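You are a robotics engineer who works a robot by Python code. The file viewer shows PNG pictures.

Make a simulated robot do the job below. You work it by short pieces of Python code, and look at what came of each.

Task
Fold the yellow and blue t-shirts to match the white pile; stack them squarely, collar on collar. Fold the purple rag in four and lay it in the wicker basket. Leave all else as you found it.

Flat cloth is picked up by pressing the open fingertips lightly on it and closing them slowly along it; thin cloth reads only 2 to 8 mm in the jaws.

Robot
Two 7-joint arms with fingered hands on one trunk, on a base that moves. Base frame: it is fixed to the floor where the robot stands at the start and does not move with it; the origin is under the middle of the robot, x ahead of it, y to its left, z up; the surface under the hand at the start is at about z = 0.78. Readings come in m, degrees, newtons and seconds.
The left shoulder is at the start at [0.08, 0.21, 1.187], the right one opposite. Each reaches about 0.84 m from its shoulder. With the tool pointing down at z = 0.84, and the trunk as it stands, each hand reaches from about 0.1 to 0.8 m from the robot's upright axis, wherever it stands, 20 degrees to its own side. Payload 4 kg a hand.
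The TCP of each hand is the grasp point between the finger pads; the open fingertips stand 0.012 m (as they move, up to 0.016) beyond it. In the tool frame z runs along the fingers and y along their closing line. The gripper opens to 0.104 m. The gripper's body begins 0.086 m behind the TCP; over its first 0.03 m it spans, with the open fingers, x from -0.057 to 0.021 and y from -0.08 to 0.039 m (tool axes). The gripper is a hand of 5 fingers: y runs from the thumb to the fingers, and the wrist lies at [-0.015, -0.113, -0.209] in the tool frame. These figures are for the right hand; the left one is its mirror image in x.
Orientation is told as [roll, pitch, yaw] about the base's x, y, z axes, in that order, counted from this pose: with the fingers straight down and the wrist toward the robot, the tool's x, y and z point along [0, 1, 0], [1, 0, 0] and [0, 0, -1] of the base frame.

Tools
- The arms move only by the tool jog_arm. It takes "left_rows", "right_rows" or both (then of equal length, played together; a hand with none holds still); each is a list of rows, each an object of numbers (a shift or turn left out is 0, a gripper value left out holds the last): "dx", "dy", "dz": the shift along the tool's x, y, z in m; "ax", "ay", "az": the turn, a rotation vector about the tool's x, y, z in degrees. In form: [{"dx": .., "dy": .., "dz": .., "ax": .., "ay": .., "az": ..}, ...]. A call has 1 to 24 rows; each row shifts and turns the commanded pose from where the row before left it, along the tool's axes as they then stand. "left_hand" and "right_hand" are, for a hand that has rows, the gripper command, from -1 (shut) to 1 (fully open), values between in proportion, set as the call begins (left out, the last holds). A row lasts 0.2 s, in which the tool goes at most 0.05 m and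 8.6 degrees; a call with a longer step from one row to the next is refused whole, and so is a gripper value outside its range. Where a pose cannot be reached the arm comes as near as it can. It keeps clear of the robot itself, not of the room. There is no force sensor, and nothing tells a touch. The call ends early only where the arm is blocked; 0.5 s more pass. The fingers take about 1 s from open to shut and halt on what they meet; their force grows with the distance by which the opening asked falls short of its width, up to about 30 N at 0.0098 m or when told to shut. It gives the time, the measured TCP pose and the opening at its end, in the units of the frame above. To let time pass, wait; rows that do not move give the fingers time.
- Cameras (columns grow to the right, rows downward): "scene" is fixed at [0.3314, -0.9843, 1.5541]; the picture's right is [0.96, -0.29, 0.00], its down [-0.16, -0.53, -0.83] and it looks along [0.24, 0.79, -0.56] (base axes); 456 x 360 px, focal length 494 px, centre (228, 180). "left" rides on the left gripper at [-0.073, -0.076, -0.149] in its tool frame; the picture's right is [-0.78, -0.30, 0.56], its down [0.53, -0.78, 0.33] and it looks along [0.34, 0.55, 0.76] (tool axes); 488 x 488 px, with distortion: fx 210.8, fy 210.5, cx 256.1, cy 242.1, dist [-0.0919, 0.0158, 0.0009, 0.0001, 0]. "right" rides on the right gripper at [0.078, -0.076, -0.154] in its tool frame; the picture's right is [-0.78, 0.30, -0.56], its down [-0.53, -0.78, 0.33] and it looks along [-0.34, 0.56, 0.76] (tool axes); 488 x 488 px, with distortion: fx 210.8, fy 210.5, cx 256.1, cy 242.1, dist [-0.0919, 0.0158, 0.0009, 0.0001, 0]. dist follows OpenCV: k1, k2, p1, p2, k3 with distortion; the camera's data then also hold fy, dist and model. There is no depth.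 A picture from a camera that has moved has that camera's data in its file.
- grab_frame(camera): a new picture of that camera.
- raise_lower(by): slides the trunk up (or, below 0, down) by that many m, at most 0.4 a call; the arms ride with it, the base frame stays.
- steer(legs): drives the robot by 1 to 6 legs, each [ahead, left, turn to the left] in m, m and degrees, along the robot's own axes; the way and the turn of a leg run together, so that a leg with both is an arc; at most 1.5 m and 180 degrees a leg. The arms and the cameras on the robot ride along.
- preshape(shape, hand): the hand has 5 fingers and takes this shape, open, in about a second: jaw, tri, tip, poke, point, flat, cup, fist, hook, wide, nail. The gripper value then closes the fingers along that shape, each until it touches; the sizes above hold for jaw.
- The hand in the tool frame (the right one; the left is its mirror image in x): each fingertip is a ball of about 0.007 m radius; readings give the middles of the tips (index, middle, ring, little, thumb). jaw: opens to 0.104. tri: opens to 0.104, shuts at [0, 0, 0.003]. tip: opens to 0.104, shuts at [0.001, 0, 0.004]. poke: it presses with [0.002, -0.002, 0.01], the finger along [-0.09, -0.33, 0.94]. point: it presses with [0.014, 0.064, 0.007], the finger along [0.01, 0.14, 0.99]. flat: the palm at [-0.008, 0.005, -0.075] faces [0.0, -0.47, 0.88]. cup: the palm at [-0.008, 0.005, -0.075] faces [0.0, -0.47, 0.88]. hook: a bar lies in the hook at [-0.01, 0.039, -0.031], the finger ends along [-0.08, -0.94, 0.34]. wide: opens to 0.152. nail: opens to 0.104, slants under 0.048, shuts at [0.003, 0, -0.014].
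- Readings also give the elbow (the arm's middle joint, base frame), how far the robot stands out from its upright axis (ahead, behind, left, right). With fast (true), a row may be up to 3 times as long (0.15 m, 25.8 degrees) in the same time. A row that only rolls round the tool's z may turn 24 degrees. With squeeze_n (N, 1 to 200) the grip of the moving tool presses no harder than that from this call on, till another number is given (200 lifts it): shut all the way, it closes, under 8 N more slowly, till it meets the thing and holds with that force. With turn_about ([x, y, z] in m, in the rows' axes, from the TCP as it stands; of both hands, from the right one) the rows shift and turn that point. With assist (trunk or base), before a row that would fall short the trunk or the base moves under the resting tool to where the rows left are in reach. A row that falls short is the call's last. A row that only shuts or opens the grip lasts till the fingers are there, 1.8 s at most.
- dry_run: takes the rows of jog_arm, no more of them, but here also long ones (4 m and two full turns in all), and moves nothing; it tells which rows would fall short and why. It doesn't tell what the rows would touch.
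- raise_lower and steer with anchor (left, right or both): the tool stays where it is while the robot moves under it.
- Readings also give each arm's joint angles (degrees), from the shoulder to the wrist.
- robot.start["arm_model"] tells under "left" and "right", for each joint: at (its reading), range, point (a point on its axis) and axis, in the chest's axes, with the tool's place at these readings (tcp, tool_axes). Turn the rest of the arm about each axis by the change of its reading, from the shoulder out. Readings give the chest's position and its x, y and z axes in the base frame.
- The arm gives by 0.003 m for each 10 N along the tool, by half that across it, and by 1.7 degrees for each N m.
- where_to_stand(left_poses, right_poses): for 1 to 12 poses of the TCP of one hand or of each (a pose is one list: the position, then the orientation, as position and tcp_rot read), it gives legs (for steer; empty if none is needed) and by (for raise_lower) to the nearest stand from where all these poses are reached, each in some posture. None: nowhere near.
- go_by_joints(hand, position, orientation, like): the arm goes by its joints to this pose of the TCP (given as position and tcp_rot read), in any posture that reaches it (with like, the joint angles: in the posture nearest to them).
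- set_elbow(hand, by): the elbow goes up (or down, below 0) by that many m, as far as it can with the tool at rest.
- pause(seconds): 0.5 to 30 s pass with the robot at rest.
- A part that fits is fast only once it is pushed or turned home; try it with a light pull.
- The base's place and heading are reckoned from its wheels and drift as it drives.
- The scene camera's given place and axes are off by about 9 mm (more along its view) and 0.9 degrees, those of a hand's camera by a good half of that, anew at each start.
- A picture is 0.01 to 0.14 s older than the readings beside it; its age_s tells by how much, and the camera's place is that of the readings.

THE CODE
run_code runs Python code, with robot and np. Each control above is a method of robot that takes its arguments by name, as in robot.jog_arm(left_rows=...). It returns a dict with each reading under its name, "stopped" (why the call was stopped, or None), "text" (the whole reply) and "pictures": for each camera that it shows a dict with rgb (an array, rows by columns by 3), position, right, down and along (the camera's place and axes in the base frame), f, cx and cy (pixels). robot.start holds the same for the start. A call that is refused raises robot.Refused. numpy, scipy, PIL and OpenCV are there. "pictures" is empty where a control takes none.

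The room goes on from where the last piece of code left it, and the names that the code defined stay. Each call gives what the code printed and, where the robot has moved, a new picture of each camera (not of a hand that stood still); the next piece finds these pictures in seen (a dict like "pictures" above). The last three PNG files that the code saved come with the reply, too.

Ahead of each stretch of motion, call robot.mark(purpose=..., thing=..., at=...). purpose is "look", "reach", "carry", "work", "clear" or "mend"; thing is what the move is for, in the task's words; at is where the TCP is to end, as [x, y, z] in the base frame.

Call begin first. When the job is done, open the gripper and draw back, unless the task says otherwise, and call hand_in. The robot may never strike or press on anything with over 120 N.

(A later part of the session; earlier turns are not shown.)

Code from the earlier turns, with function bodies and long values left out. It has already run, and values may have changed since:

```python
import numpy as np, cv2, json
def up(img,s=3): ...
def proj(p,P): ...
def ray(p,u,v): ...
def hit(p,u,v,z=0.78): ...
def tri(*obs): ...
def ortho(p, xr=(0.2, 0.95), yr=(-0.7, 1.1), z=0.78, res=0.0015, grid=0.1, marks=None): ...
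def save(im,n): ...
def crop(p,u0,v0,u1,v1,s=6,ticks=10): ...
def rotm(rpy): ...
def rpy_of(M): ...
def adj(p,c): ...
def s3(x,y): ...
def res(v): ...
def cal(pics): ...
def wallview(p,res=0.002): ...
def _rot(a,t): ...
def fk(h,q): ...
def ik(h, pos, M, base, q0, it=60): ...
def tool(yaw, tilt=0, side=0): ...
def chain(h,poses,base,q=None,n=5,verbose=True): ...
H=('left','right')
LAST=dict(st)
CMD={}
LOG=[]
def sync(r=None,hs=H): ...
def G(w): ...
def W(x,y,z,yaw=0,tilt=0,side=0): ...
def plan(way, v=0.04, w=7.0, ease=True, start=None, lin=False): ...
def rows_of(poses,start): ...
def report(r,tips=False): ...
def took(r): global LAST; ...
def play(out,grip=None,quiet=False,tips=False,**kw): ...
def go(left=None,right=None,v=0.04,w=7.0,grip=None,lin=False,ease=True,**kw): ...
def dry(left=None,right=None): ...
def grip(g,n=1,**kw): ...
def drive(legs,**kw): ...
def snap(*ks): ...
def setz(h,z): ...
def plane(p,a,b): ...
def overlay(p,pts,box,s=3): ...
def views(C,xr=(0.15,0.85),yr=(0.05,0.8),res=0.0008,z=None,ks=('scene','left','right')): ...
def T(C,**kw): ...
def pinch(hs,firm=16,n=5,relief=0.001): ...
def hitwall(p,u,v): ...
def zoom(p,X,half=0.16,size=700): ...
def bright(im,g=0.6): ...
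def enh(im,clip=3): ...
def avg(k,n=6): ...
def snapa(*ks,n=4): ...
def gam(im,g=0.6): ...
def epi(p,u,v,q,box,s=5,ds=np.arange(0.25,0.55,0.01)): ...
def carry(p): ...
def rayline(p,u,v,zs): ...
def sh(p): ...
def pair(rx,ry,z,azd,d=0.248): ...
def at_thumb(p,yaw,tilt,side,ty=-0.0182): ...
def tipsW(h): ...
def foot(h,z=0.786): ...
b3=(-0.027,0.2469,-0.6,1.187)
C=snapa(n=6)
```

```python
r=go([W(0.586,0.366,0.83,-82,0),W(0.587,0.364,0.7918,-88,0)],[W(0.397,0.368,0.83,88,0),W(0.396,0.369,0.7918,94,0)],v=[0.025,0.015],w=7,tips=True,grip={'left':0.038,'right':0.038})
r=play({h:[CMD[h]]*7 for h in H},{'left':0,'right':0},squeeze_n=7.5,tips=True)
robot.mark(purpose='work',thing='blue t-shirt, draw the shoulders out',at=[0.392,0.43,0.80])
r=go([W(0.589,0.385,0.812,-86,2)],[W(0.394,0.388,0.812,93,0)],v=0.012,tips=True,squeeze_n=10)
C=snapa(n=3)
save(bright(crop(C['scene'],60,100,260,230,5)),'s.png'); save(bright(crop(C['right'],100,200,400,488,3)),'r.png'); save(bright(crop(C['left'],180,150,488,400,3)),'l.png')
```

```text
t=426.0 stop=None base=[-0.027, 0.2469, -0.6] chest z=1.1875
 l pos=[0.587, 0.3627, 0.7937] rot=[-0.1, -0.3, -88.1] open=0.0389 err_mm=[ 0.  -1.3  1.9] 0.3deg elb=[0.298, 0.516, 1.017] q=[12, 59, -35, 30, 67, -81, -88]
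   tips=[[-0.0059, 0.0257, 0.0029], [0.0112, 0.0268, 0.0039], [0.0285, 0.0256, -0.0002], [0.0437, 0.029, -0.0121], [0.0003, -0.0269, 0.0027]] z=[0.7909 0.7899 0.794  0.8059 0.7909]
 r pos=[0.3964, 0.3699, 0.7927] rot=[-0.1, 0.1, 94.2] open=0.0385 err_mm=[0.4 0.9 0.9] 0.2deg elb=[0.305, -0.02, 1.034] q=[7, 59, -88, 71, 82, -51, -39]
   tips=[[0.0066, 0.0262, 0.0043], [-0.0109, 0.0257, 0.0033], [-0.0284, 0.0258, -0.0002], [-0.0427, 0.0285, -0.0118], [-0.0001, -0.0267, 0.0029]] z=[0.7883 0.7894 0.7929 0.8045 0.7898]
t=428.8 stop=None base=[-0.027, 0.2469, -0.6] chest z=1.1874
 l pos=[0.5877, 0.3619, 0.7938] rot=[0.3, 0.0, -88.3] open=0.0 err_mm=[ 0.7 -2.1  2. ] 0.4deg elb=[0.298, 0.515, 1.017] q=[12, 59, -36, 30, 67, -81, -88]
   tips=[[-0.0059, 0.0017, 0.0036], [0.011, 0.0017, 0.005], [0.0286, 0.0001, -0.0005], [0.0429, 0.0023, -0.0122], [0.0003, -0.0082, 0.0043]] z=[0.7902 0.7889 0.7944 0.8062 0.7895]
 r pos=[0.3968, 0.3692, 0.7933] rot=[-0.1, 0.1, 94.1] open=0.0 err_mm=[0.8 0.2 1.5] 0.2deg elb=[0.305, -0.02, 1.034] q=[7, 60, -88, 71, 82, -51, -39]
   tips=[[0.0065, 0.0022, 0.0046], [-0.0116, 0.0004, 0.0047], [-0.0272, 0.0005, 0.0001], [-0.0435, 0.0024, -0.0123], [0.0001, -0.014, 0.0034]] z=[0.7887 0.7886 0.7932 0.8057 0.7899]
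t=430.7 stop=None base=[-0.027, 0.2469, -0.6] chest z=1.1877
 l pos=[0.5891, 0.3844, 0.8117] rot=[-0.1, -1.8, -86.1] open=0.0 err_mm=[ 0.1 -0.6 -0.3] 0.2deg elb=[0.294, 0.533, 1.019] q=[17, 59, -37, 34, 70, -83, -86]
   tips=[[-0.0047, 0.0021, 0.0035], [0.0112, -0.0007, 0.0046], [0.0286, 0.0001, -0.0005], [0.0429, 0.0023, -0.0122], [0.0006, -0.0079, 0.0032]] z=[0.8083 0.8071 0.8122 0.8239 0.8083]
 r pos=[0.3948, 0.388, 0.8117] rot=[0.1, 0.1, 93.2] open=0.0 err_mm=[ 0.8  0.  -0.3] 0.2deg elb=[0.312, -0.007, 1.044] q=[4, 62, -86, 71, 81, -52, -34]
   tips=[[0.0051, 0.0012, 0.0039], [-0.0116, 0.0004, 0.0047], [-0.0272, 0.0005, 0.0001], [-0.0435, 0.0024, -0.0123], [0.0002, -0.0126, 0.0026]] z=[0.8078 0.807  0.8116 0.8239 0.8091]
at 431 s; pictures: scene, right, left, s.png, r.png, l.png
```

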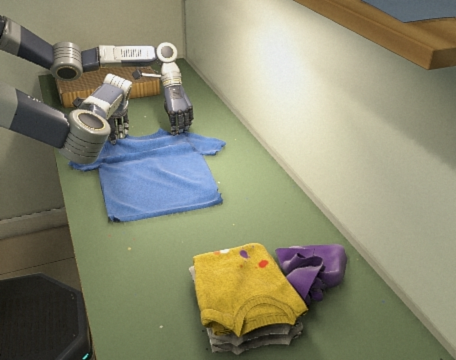

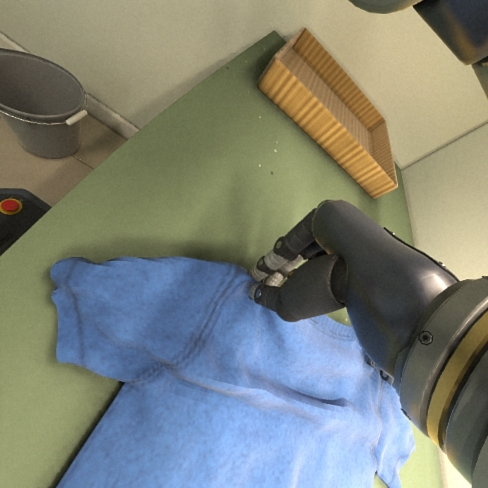

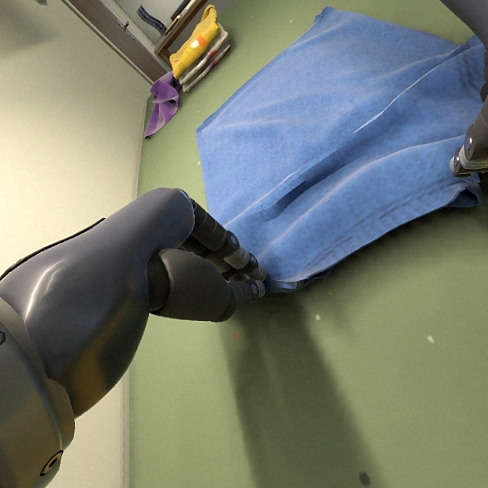

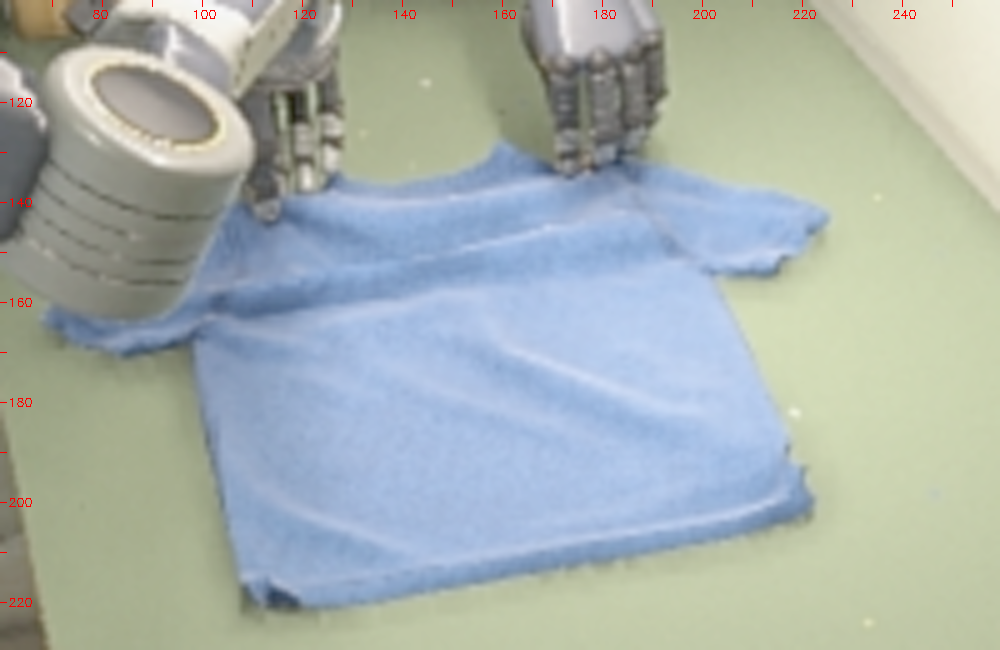

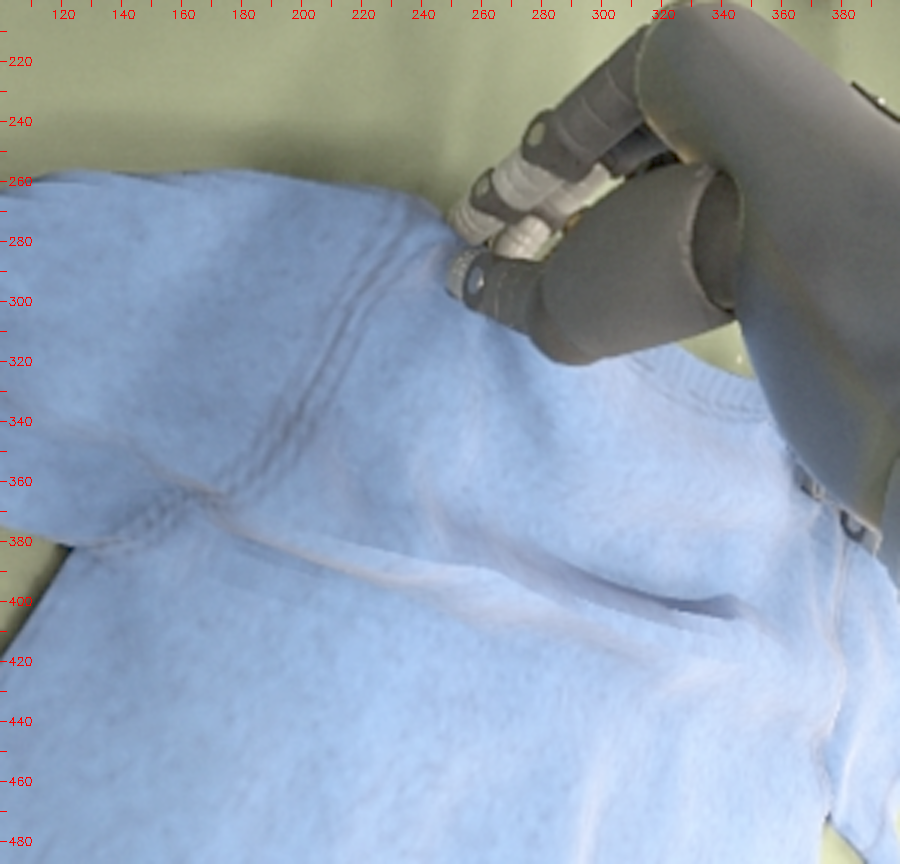

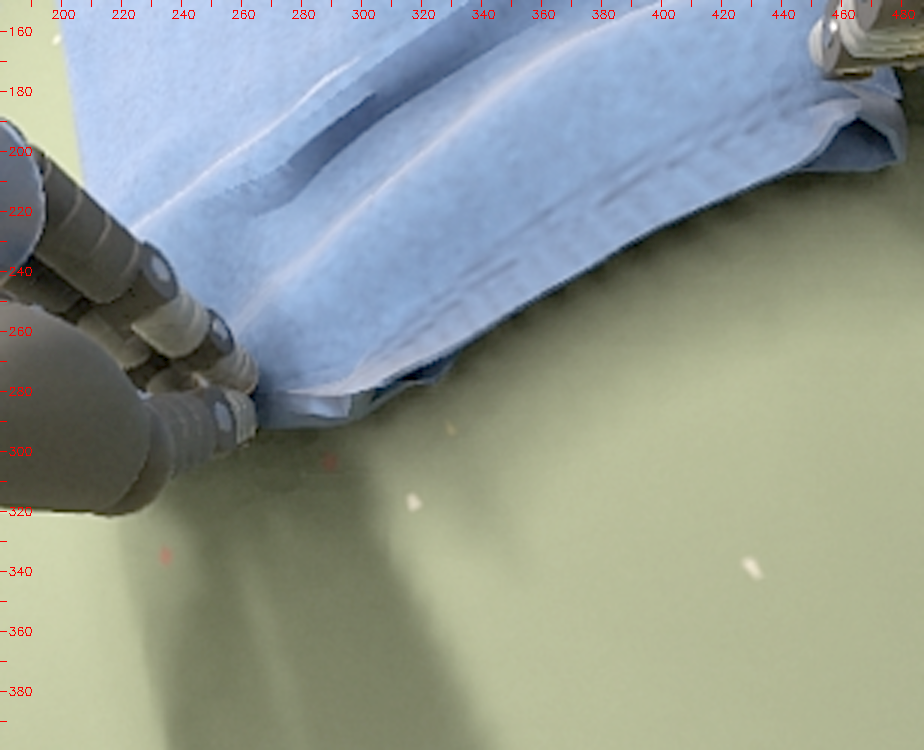

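```python
r=go([W(0.589,0.415,0.812,-84,3),W(0.589,0.432,0.799,-84,3)],[W(0.392,0.418,0.812,93,0),W(0.392,0.435,0.799,93,0)],v=0.012,quiet=True)
robot.mark(purpose='clear',thing='blue t-shirt, shoulders',at=[0.39,0.445,0.84])
r=grip({'left':0.022,'right':0.024},n=3,quiet=True)
robot.mark(purpose='reach',thing='blue t-shirt, far side to fold',at=[0.62,0.08,0.88])
r=go([W(0.589,0.44,0.83,-84,3),W(0.61,0.43,0.89,-55,8),W(0.635,0.40,0.90,-25,10)],[W(0.392,0.443,0.83,93,0),W(0.43,0.33,0.90,65,4),W(0.55,0.13,0.90,25,8)],v=[0.018,0.04,0.04],w=7.5,grip={'left':0.034,'right':0.036},tips=True)
C=snapa(n=6)
views(C,xr=(0.2,0.8),yr=(-0.04,0.54),res=0.0007)
```

```text
t=438.5 stop=None base=[-0.027, 0.2469, -0.6] chest z=1.1873
 l pos=[0.6348, 0.3988, 0.9] rot=[0.3, -10.0, -25.2] open=0.034 err_mm=[-0.2 -1.2 -0. ] 0.3deg elb=[0.239, 0.545, 0.965] q=[24, 45, -35, 73, 36, -65, -13]
   tips=[[-0.0056, 0.024, 0.0044], [0.0105, 0.0239, 0.0042], [0.0279, 0.0249, -0.0004], [0.0427, 0.0258, -0.0118], [-0.0003, -0.0264, 0.003]] z=[0.8998 0.9001 0.9049 0.9163 0.8925]
 r pos=[0.5507, 0.1307, 0.9001] rot=[0.1, -7.8, 25.1] open=0.034 err_mm=[0.7 0.7 0.1] 0.3deg elb=[0.231, -0.169, 1.057] q=[44, 65, -85, 92, 47, -54, 26]
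   tips=[[0.0058, 0.0249, 0.0044], [-0.0109, 0.0249, 0.0044], [-0.0281, 0.026, 0.0002], [-0.0429, 0.0271, -0.012], [0.0, -0.0265, 0.0032]] z=[0.8991 0.8991 0.9034 0.9156 0.8933]
at 439 s; pictures: scene, right, left, v_scene.png, v_left.png, v_right.png
```

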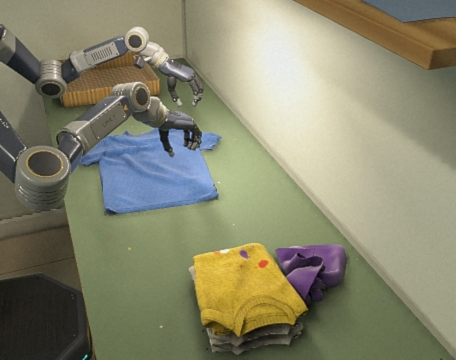

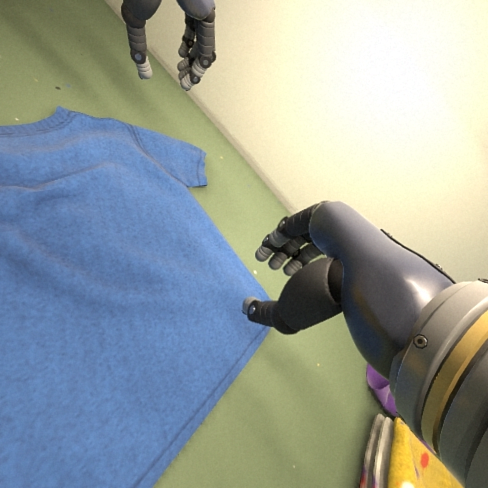

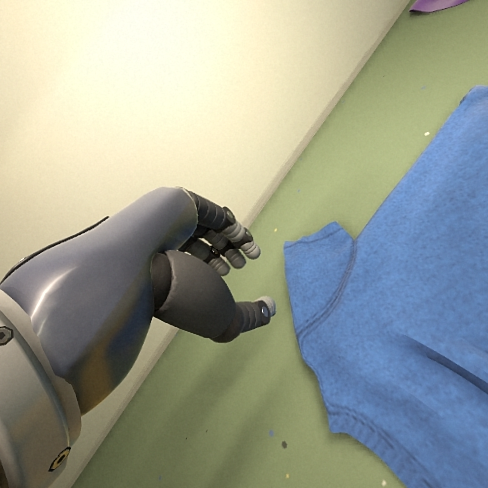

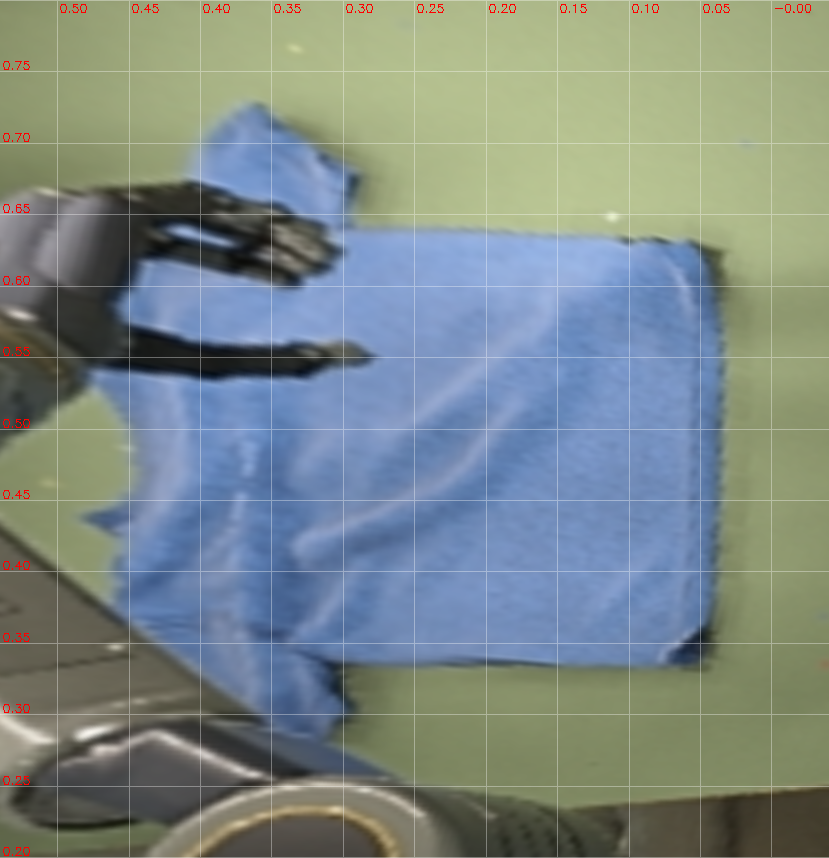

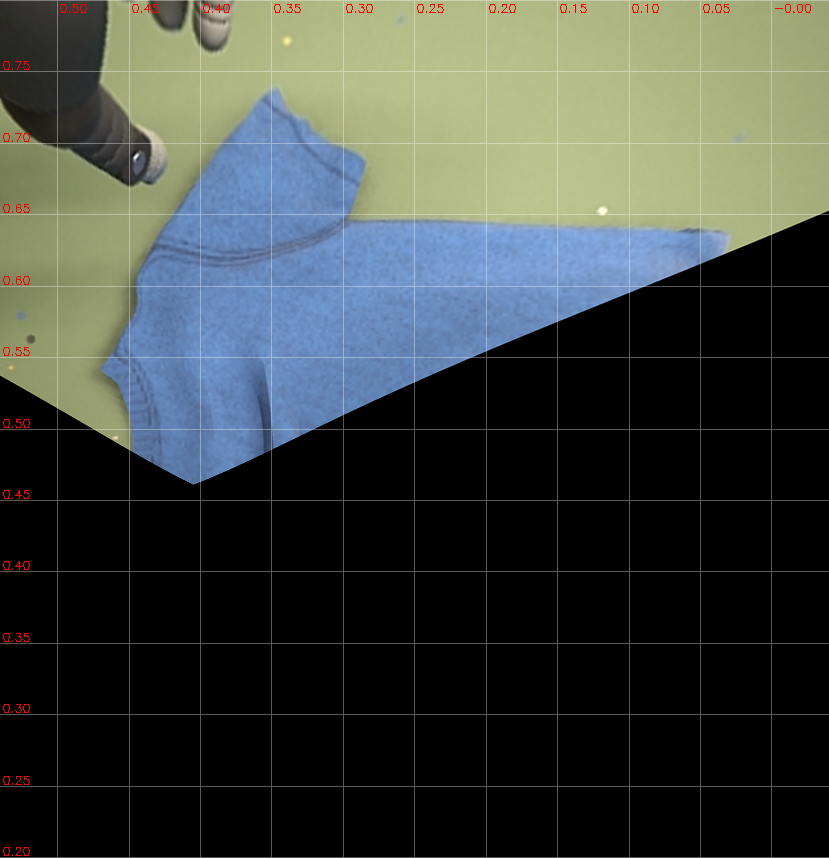

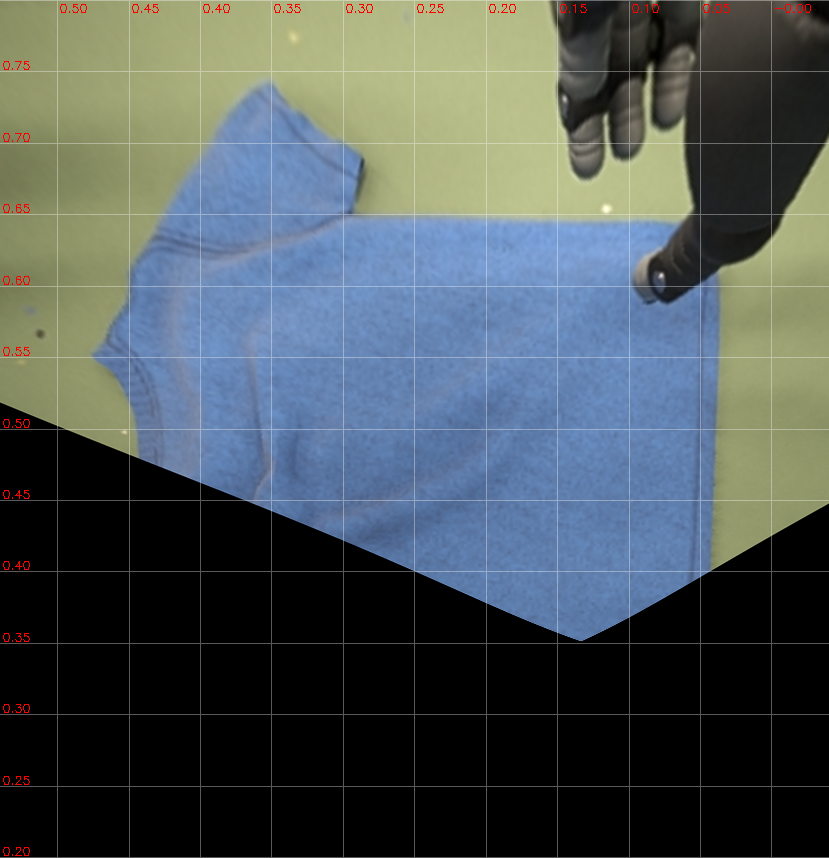

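```python
print(type(LOG),len(LOG)); e=LOG[0]; print(type(e), list(e.keys()) if isinstance(e,dict) else e)
for e in LOG:
    try:
        if e['t']<200: print(round(e['t'],1),'L',e['left_position'],[round(x) for x in e['left_tcp_rot']],e['left_opening'],'R',e['right_position'],[round(x) for x in e['right_tcp_rot']],e['right_opening'],e['robot x, y, heading'][:2])
    except Exception as ex: print(e); break
```

```text
63, 0.2187]
23.6 L [0.5709, 0.1902, 1.1565] [0, -28, -54] 0.0 R [0.5927, 0.1506, 0.8958] [55, 0, 35] 0.0858 [-0.0162, 0.2187]
26.4 L [0.571, 0.1901, 1.1565] [0, -28, -54] 0.0 R [0.5929, 0.1504, 0.8959] [55, 0, 35] 0.0166 [-0.0162, 0.2187]
35.4 L [0.5712, 0.1901, 1.1564] [0, -28, -54] 0.0 R [0.5391, 0.1253, 0.9264] [51, -4, 26] 0.0 [-0.0162, 0.2187]
39.7 L [0.6263, 0.2006, 1.1817] [0, -33, -54] 0.0 R [0.386, 0.1949, 1.1708] [35, -20, 0] 0.0 [-0.0162, 0.2187]
49.0 L [0.5895, 0.5721, 0.8083] [0, -4, -54] 0.0 R [0.348, 0.5504, 0.8124] [20, -3, -10] 0.0 [-0.0162, 0.2187]
50.5 L [0.5889, 0.5721, 0.8084] [0, -4, -54] 0.0296 R [0.3479, 0.5505, 0.8123] [20, -3, -10] 0.0363 [-0.0162, 0.2187]
54.4 L [0.529, 0.6003, 0.9698] [0, -5, -30] 0.0296 R [0.3589, 0.2192, 0.9605] [0, 0, 20] 0.0363 [-0.0163, 0.2187]
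57.0 L [0.446, 0.5368, 0.7986] [0, 0, -82] 0.0385 R [0.3588, 0.22, 0.9611] [0, 0, 20] 0.0363 [-0.0162, 0.2187]
59.5 L [0.4467, 0.5366, 0.7991] [0, 0, -82] 0.0 R [0.3588, 0.22, 0.9611] [0, 0, 20] 0.0363 [-0.0162, 0.2187]
61.0 L [0.4489, 0.585, 0.8426] [0, -4, -82] 0.0 R [0.3587, 0.2202, 0.9611] [0, 0, 20] 0.0363 [-0.0162, 0.2187]
66.1 L [0.4972, 0.5352, 0.7956] [0, 0, -82] 0.0381 R [0.3587, 0.22, 0.9611] [0, 0, 20] 0.0363 [-0.0162, 0.2187]
67.8 L [0.497, 0.5353, 0.7956] [0, 0, -82] 0.0152 R [0.3587, 0.22, 0.9611] [0, 0, 20] 0.0363 [-0.0162, 0.2187]
71.4 L [0.4978, 0.58, 0.8424] [0, -4, -82] 0.0 R [0.3588, 0.2201, 0.961] [0, 0, 20] 0.0363 [-0.0163, 0.2187]
73.5 L [0.5017, 0.6396, 0.8008] [0, -6, -78] 0.0 R [0.3587, 0.22, 0.9611] [0, 0, 20] 0.0363 [-0.0162, 0.2187]
74.7 L [0.5016, 0.6398, 0.8002] [0, -6, -78] 0.0255 R [0.3588, 0.2202, 0.9611] [0, 0, 20] 0.0363 [-0.0162, 0.2187]
76.6 L [0.5488, 0.5993, 0.9004] [0, -3, -45] 0.0248 R [0.3589, 0.2202, 0.9611] [0, 0, 20] 0.0363 [-0.0162, 0.2187]
78.7 L [0.6435, 0.5493, 0.8455] [0, 0, -20] 0.0385 R [0.3745, 0.466, 0.8452] [0, 0, 35] 0.0363 [-0.0162, 0.2187]
80.0 L [0.6516, 0.5464, 0.7946] [0, 0, -10] 0.0255 R [0.3859, 0.4765, 0.8014] [0, 0, 20] 0.0363 [-0.0162, 0.2187]
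82.3 L [0.6515, 0.5466, 0.7929] [0, 0, -10] 0.0 R [0.3859, 0.4765, 0.8015] [0, 0, 20] 0.0 [-0.0162, 0.2187]
84.0 L [0.6706, 0.5596, 0.8355] [0, -8, -10] 0.0 R [0.3281, 0.4998, 0.8677] [0, 0, 33] 0.0 [-0.0163, 0.2187]
89.9 L [0.6466, 0.5507, 0.7938] [0, -2, -10] 0.0448 R [0.3166, 0.4714, 0.8036] [0, 0, 58] 0.0 [-0.0163, 0.2187]
92.0 L [0.6463, 0.5508, 0.7933] [0, -2, -10] 0.0081 R [0.3166, 0.4713, 0.8036] [0, 0, 58] 0.0 [-0.0162, 0.2187]
93.3 L [0.6465, 0.5504, 0.7929] [0, -2, -10] 0.0 R [0.3168, 0.4713, 0.8036] [0, 0, 58] 0.0 [-0.0162, 0.2187]
95.0 L [0.6625, 0.5574, 0.8406] [0, -8, -10] 0.0 R [0.3171, 0.4714, 0.8034] [0, 0, 58] 0.0 [-0.0162, 0.2187]
96.3 L [0.6433, 0.5556, 0.8125] [0, -4, -10] 0.0 R [0.317, 0.4714, 0.8034] [0, 0, 58] 0.0 [-0.0162, 0.2187]
97.4 L [0.6431, 0.5558, 0.8124] [0, -4, -10] 0.0 R [0.3169, 0.4714, 0.8033] [0, 0, 58] 0.0307 [-0.0162, 0.2187]
99.9 L [0.6431, 0.5557, 0.8124] [0, -4, -10] 0.0 R [0.4491, 0.2599, 0.9612] [0, 0, 30] 0.0307 [-0.0162, 0.2187]
101.8 L [0.6431, 0.5558, 0.8124] [0, -4, -10] 0.0 R [0.6367, 0.2782, 0.836] [0, -2, 15] 0.0289 [-0.0162, 0.2187]
102.9 L [0.643, 0.5558, 0.8127] [0, -4, -10] 0.0 R [0.641, 0.2797, 0.7932] [0, -2, 8] 0.0292 [-0.0162, 0.2187]
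104.8 L [0.643, 0.5557, 0.8124] [0, -4, -10] 0.0 R [0.641, 0.28, 0.7939] [0, -2, 8] 0.0 [-0.0162, 0.2187]
105.6 L [0.6432, 0.5557, 0.8124] [0, -4, -10] 0.0 R [0.6411, 0.2798, 0.7939] [0, -2, 8] 0.0 [-0.0162, 0.2187]
109.8 L [0.4921, 0.5523, 0.8146] [0, -30, -10] 0.0 R [0.5343, 0.2735, 0.8057] [0, -32, 8] 0.0 [-0.0162, 0.2187]
111.6 L [0.491, 0.5528, 0.8107] [0, -28, -10] 0.0 R [0.526, 0.2735, 0.8029] [0, -30, 8] 0.0 [-0.0162, 0.2187]
113.0 L [0.491, 0.5529, 0.8107] [0, -28, -10] 0.0241 R [0.5261, 0.2737, 0.803] [0, -30, 8] 0.0211 [-0.0162, 0.2187]
115.1 L [0.3687, 0.5753, 0.93] [0, -5, -20] 0.0241 R [0.3884, 0.2695, 0.931] [0, -5, 25] 0.0181 [-0.0163, 0.2187]
116.8 L [0.5015, 0.5519, 0.8523] [0, 0, -10] 0.0226 R [0.344, 0.2677, 0.8507] [0, 0, 12] 0.0255 [-0.0162, 0.2187]
118.1 L [0.4988, 0.5483, 0.8095] [0, 0, -10] 0.0226 R [0.3437, 0.2679, 0.8512] [0, 0, 12] 0.0255 [-0.0162, 0.2187]
119.7 L [0.4984, 0.5483, 0.8096] [0, 0, -10] 0.0 R [0.3437, 0.2679, 0.8512] [0, 0, 12] 0.0255 [-0.0162, 0.2187]
121.1 L [0.4764, 0.5516, 0.8406] [0, -6, -10] 0.0 R [0.3438, 0.2678, 0.8511] [0, 0, 12] 0.0255 [-0.0162, 0.2187]
123.0 L [0.4165, 0.5572, 0.8125] [0, -20, -10] 0.0 R [0.3438, 0.2676, 0.8512] [0, 0, 12] 0.0255 [-0.0162, 0.2187]
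124.2 L [0.4165, 0.5572, 0.8126] [0, -20, -10] 0.0252 R [0.3437, 0.2676, 0.8512] [0, 0, 12] 0.0255 [-0.0162, 0.2187]
126.2 L [0.2932, 0.4793, 0.8454] [0, 0, -4] 0.0255 R [0.3438, 0.2673, 0.8512] [0, 0, 12] 0.0255 [-0.0162, 0.2187]
128.4 L [0.2894, 0.4783, 0.795] [0, -1, -4] 0.0266 R [0.3446, 0.2718, 0.7929] [0, 0, 10] 0.0266 [-0.0162, 0.2187]
130.3 L [0.2894, 0.4778, 0.795] [0, -1, -4] 0.0 R [0.3445, 0.2716, 0.7937] [0, 0, 10] 0.0 [-0.0163, 0.2187]
133.3 L [0.231, 0.5647, 0.8257] [0, -4, 8] 0.0 R [0.3446, 0.272, 0.7937] [0, 0, 10] 0.0 [-0.0162, 0.2187]
137.7 L [0.4643, 0.5844, 0.83] [0, 16, -6] 0.0 R [0.4384, 0.2758, 0.8071] [0, 18, 16] 0.0 [-0.0162, 0.2187]
139.0 L [0.4978, 0.5852, 0.8166] [0, 20, -6] 0.0 R [0.4394, 0.2763, 0.8033] [0, 18, 16] 0.0 [-0.0162, 0.2187]
140.4 L [0.4978, 0.5853, 0.817] [0, 20, -6] 0.0229 R [0.4393, 0.2759, 0.8032] [0, 18, 16] 0.0218 [-0.0162, 0.2187]
142.7 L [0.5088, 0.6351, 0.9347] [0, -3, -45] 0.0233 R [0.398, 0.33, 0.9516] [0, -3, 45] 0.0218 [-0.0162, 0.2187]
145.0 L [0.5107, 0.5374, 0.7974] [0, 0, -88] 0.1014 R [0.397, 0.5054, 0.7995] [0, 0, 80] 0.091 [-0.0162, 0.2187]
145.6 L [0.5108, 0.5376, 0.7935] [0, -1, -88] 0.1006 R [0.3971, 0.5047, 0.7979] [0, -2, 80] 0.0914 [-0.0162, 0.2187]
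147.5 L [0.5107, 0.538, 0.7938] [0, -1, -88] 0.091 R [0.3746, 0.5049, 0.7972] [0, -2, 80] 0.0914 [-0.0162, 0.2187]
153.3 L [0.5107, 0.5387, 0.7936] [0, -1, -88] 0.0903 R [0.3554, 0.4997, 0.7945] [0, 0, 80] 0.0914 [-0.0162, 0.2187]
155.6 L [0.5189, 0.6256, 0.885] [0, 0, -80] 0.098 R [0.3637, 0.4998, 0.9012] [0, 0, 75] 0.091 [-0.0162, 0.2187]
158.0 L [0.5188, 0.6251, 0.8848] [0, 0, -80] 0.098 R [0.3569, 0.5798, 0.9007] [0, 0, 75] 0.091 [-0.0268, 0.307]
159.9 L [0.5119, 0.6399, 0.7938] [0, -2, -85] 0.0414 R [0.3724, 0.6257, 0.7939] [0, 1, 84] 0.0466 [-0.0267, 0.307]
161.9 L [0.5125, 0.639, 0.7955] [0, -2, -85] 0.0 R [0.3731, 0.625, 0.7941] [0, 1, 84] 0.0048 [-0.0267, 0.307]
167.9 L [0.5337, 0.2823, 0.8302] [0, 24, -75] 0.0 R [0.395, 0.288, 0.8304] [0, -28, 84] 0.0 [-0.0267, 0.307]
169.2 L [0.5361, 0.2568, 0.8168] [0, 27, -75] 0.0 R [0.3957, 0.2709, 0.8172] [0, -32, 84] 0.0 [-0.0267, 0.307]
170.2 L [0.5367, 0.2573, 0.817] [0, 27, -75] 0.0196 R [0.3957, 0.2707, 0.8173] [0, -32, 84] 0.0181 [-0.0267, 0.307]
173.1 L [0.5396, 0.3603, 0.9404] [0, 0, -75] 0.0189 R [0.3847, 0.3007, 0.9403] [0, -4, 70] 0.017 [-0.0268, 0.307]
175.4 L [0.5084, 0.433, 0.7969] [0, -8, -83] 0.0322 R [0.3917, 0.4199, 0.7973] [0, 8, 92] 0.0303 [-0.0267, 0.307]
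176.0 L [0.5088, 0.4332, 0.7967] [0, -5, -83] 0.0314 R [0.3915, 0.4198, 0.7965] [0, 5, 92] 0.0314 [-0.0268, 0.307]
178.2 L [0.5102, 0.4244, 0.7975] [0, -3, -83] 0.0041 R [0.3922, 0.4124, 0.7985] [0, 3, 92] 0.0 [-0.0267, 0.307]
180.5 L [0.5145, 0.4009, 0.8701] [0, -4, -82] 0.003 R [0.3974, 0.3877, 0.8696] [0, 0, 90] 0.0 [-0.0267, 0.307]
183.1 L [0.5294, 0.27, 1.0699] [0, -8, -87] 0.0026 R [0.412, 0.2705, 1.0703] [0, -8, 84] 0.0 [-0.0268, 0.307]
188.5 L [0.583, -0.447, 1.0696] [0, -8, -87] 0.0026 R [0.4653, -0.4457, 1.0698] [0, -8, 84] 0.0 [0.0302, -0.4134]
194.2 L [0.6315, -0.2477, 0.846] [0, -16, -87] 0.0026 R [0.5136, -0.2458, 0.8462] [0, 14, 85] 0.0 [0.0302, -0.4134]
195.4 L [0.6307, -0.2447, 0.8427] [0, -18, -87] 0.0026 R [0.5132, -0.2415, 0.8434] [0, 16, 85] 0.0 [0.0302, -0.4134]
196.6 L [0.6308, -0.2448, 0.8426] [0, -18, -87] 0.0252 R [0.5131, -0.2415, 0.8433] [0, 16, 85] 0.0248 [0.0302, -0.4134]
199.8 L [0.5801, -0.1007, 0.9795] [0, -5, -55] 0.0248 R [0.4599, -0.3002, 0.9998] [0, -3, 30] 0.0248 [0.0302, -0.4134]
at 439 s; pictures: none, as the robot has not moved
```

```python
Lg=(0.718,0.338,0.7925,-36,2,7); Rg=(0.632,0.066,0.7913,8,1,0)
dry([W(0.70,0.35,0.85,-32,6,5),W(*Lg)],[W(0.625,0.075,0.84,10,3),W(*Rg)])
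chain('left',[(0.635,0.40,0.90,-25,10,0),Lg],b3,np.array(LAST['left_joint angles']))
```

```text
every row is in reach
left fingertips at the last pose, as now bent (base frame): [[0.734, 0.318, 0.789], [0.744, 0.332, 0.791], [0.754, 0.345, 0.797], [0.762, 0.355, 0.811], [0.698, 0.352, 0.789]]
right fingertips at the last pose, as now bent (base frame): [[0.657, 0.076, 0.788], [0.659, 0.059, 0.788], [0.663, 0.042, 0.792], [0.666, 0.027, 0.804], [0.607, 0.063, 0.788]]
l [  0.64   0.4    0.9  -25.    10.     0.  ] err 0.000 [ 24.  46. -35.  72.  36. -64. -13.] elb [0.24 0.55 0.97] wr [0.51 0.48 1.09]
l [  0.72   0.34   0.79 -36.     2.     7.  ] err 0.000 [ -1.  65. -34.  15.  49. -41. -38.] elb [0.32 0.46 1.05] wr [0.61 0.4  1.  ]
at 439 s; pictures: scene
```

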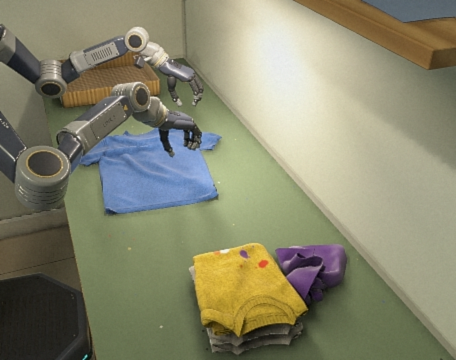

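```python
robot.mark(purpose='reach',thing='blue t-shirt, far cuff and far hem edge',at=[0.718,0.338,0.7915])
Lg=(0.717,0.339,0.7918,-36,1,7)
r=go([W(0.705,0.348,0.84,-33,5,6),W(0.717,0.339,0.81,-36,2,7),W(*Lg)],[W(0.625,0.075,0.84,10,3),W(0.632,0.066,0.81,8,1),W(*Rg)],v=[0.03,0.02,0.012],w=7,tips=True)
r=play({h:[CMD[h]]*7 for h in H},{'left':0,'right':0},squeeze_n=7.5,tips=True)
robot.mark(purpose='work',thing='blue t-shirt, fold the far side in',at=[0.455,0.345,0.81])
r=go([W(0.712,0.340,0.83,-32,6,5)],[W(0.626,0.066,0.813,8,6)],v=0.014,tips=True,squeeze_n=10)
C=snapa(n=3)
save(bright(crop(C['scene'],60,100,260,230,5)),'s.png'); save(bright(crop(C['right'],150,150,360,400,3)),'r.png'); save(bright(crop(C['left'],200,180,450,450,3)),'l.png')
```

```text
t=440.5 stop=None base=[-0.027, 0.2469, -0.6] chest z=1.1881
 l pos=[0.7176, 0.3375, 0.7937] rot=[7.4, -1.0, -36.3] open=0.0344 err_mm=[ 0.6 -1.5  1.9] 0.5deg elb=[0.323, 0.46, 1.046] q=[0, 65, -34, 16, 46, -42, -37]
   tips=[[-0.0056, 0.024, 0.0044], [0.0105, 0.0239, 0.0042], [0.0279, 0.0249, -0.0004], [0.0427, 0.0258, -0.0118], [-0.0003, -0.0264, 0.003]] z=[0.789  0.7913 0.7981 0.8113 0.7902]
 r pos=[0.6327, 0.066, 0.7928] rot=[0.1, -1.0, 8.2] open=0.0344 err_mm=[0.7 0.  1.5] 0.2deg elb=[0.262, -0.122, 1.041] q=[31, 61, -84, 60, 45, -45, 28]
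   tips=[[0.0058, 0.0249, 0.0044], [-0.0109, 0.0249, 0.0044], [-0.0281, 0.026, 0.0002], [-0.0429, 0.0271, -0.012], [0.0, -0.0265, 0.0032]] z=[0.7888 0.7888 0.793  0.8052 0.7891]
t=442.9 stop=None base=[-0.027, 0.2469, -0.6] chest z=1.1879
 l pos=[0.7175, 0.3376, 0.7937] rot=[7.4, -1.0, -36.3] open=0.0 err_mm=[ 0.5 -1.4  1.9] 0.5deg elb=[0.323, 0.46, 1.046] q=[0, 65, -34, 16, 46, -42, -37]
   tips=[[-0.0059, 0.0029, 0.0044], [0.0106, 0.0012, 0.0049], [0.0282, -0.0005, 0.0005], [0.0441, 0.0015, -0.011], [0.0011, -0.0102, 0.0041]] z=[0.7886 0.7902 0.7968 0.8103 0.7896]
 r pos=[0.6326, 0.0661, 0.7928] rot=[0.1, -1.0, 8.2] open=0.0 err_mm=[0.6 0.1 1.5] 0.2deg elb=[0.263, -0.122, 1.041] q=[31, 61, -84, 60, 45, -45, 28]
   tips=[[0.0064, 0.0026, 0.0042], [-0.0111, 0.0017, 0.0042], [-0.0283, -0.0003, 0.0002], [-0.0431, 0.002, -0.0123], [0.0, -0.0107, 0.0032]] z=[0.7887 0.7886 0.7925 0.8051 0.7894]
t=444.2 stop=None base=[-0.027, 0.2469, -0.6] chest z=1.1879
 l pos=[0.7113, 0.3392, 0.8295] rot=[5.2, -6.0, -32.1] open=0.0 err_mm=[-0.7 -0.8 -0.5] 0.2deg elb=[0.302, 0.49, 1.017] q=[6, 58, -35, 36, 40, -47, -24]
   tips=[[-0.0059, 0.0039, 0.0042], [0.0117, 0.0008, 0.0039], [0.0282, -0.0005, 0.0005], [0.0441, 0.0015, -0.011], [0.0013, -0.0084, 0.0029]] z=[0.8252 0.8268 0.8315 0.8445 0.8259]
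 r pos=[0.6272, 0.066, 0.8134] rot=[0.0, -6.0, 8.2] open=0.0 err_mm=[1.2 0.  0.4] 0.2deg elb=[0.245, -0.137, 1.034] q=[36, 60, -84, 68, 38, -45, 33]
   tips=[[0.0074, 0.003, 0.0044], [-0.0122, 0.0014, 0.0042], [-0.0283, -0.0003, 0.0002], [-0.0431, 0.002, -0.0123], [-0.0003, -0.0107, 0.0033]] z=[0.8093 0.8094 0.8132 0.8258 0.809 ]
at 444 s; pictures: scene, right, left, s.png, r.png, l.png
```

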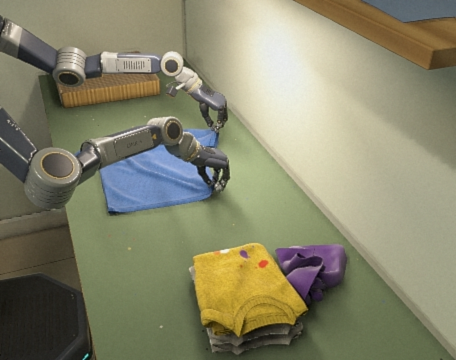

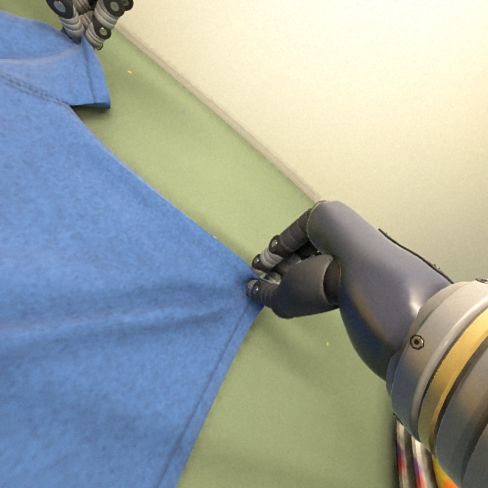

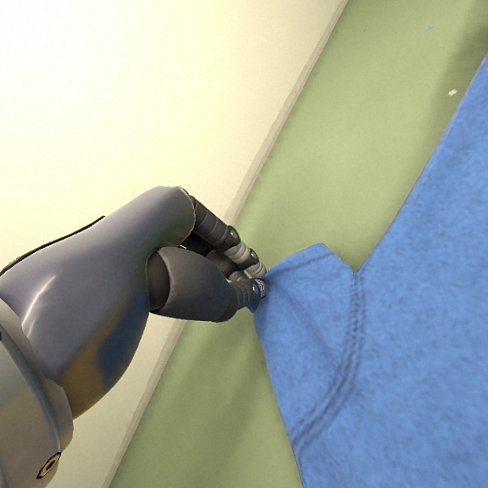

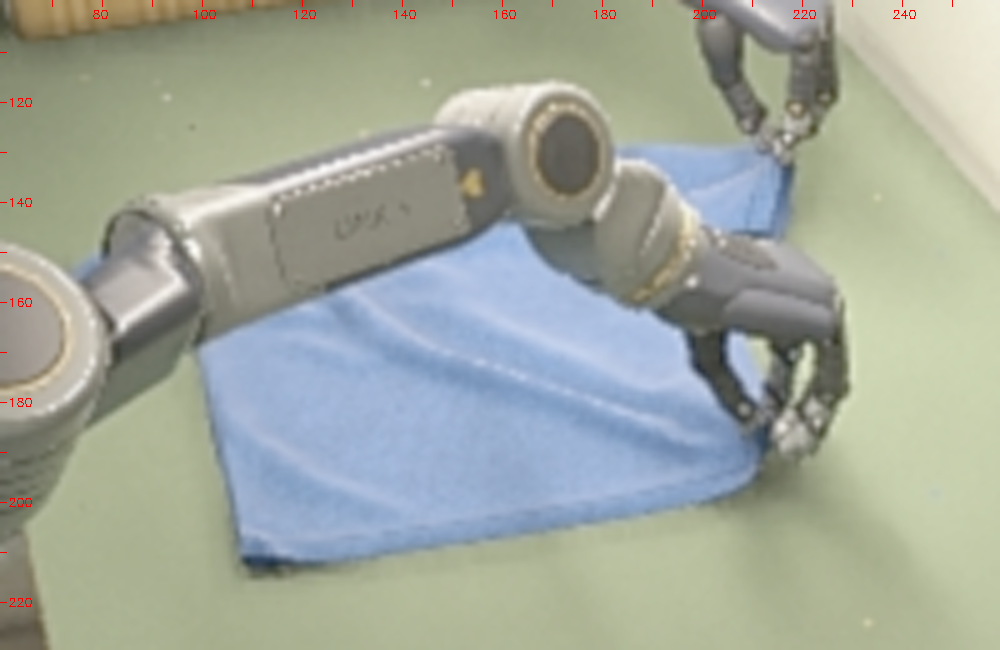

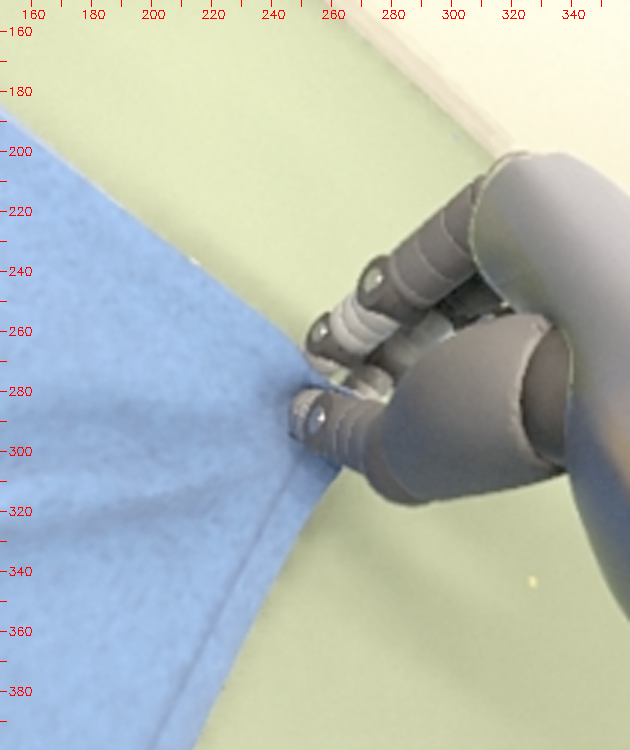

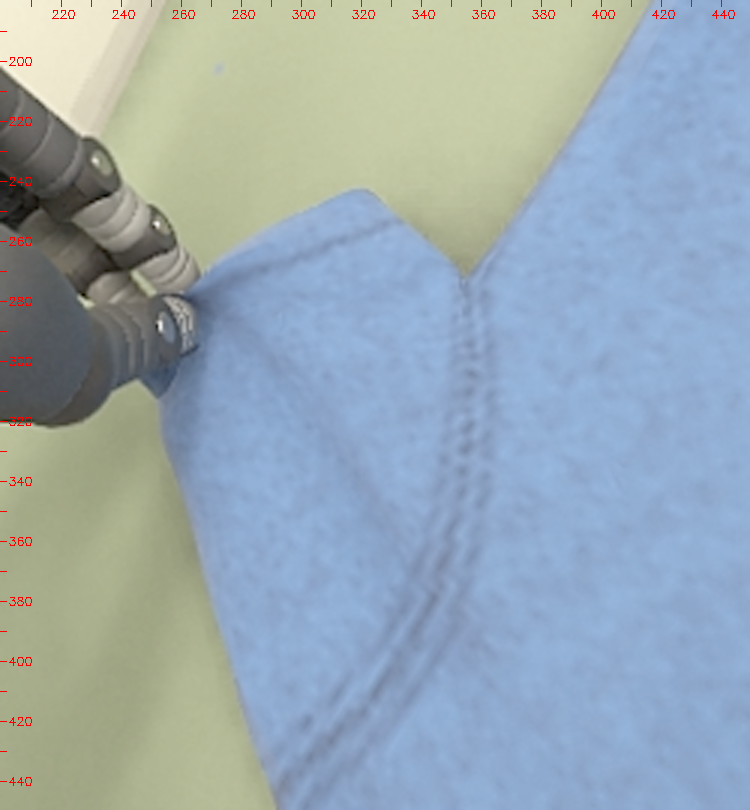

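```python
Lf=[W(0.672,0.342,0.875,-24,14,3),W(0.578,0.344,0.905,-14,22),W(0.50,0.345,0.872,-6,28),W(0.472,0.345,0.83,-2,30)]
Rf=[W(0.608,0.066,0.829,8,14),W(0.572,0.066,0.838,8,22),W(0.540,0.066,0.828,8,28),W(0.524,0.066,0.812,8,31)]
r=go(Lf,Rf,v=0.022,w=6,tips=True)
C=snapa(n=5)
views(C,xr=(0.25,0.75),yr=(-0.02,0.52),res=0.0006,z=0.792)
```

```text
t=447.8 stop=None base=[-0.027, 0.2469, -0.6] chest z=1.1876
 l pos=[0.4713, 0.3438, 0.8295] rot=[0.2, -30.2, -2.1] open=0.0 err_mm=[-0.7 -1.2 -0.5] 0.3deg elb=[-0.0199, 0.435, 0.898] q=[24, -12, -38, 107, -29, -32, 23]
   tips=[[-0.0059, 0.0039, 0.0042], [0.0117, 0.0008, 0.0039], [0.0277, 0.0, 0.0008], [0.0441, 0.0015, -0.011], [0.0013, -0.0084, 0.0029]] z=[0.8278 0.8266 0.8289 0.8399 0.8228]
 r pos=[0.5245, 0.0664, 0.8122] rot=[0.3, -30.7, 8.0] open=0.0 err_mm=[0.5 0.4 0.2] 0.4deg elb=[0.056, -0.116, 0.928] q=[80, 29, -106, 96, -11, -26, 43]
   tips=[[0.0074, 0.003, 0.0044], [-0.0122, 0.0014, 0.0042], [-0.0283, -0.0003, 0.0002], [-0.0431, 0.002, -0.0123], [-0.0003, -0.0107, 0.0033]] z=[0.81   0.8092 0.8117 0.8236 0.8039]
at 448 s; pictures: scene, right, left, v_scene.png, v_left.png, v_right.png
```

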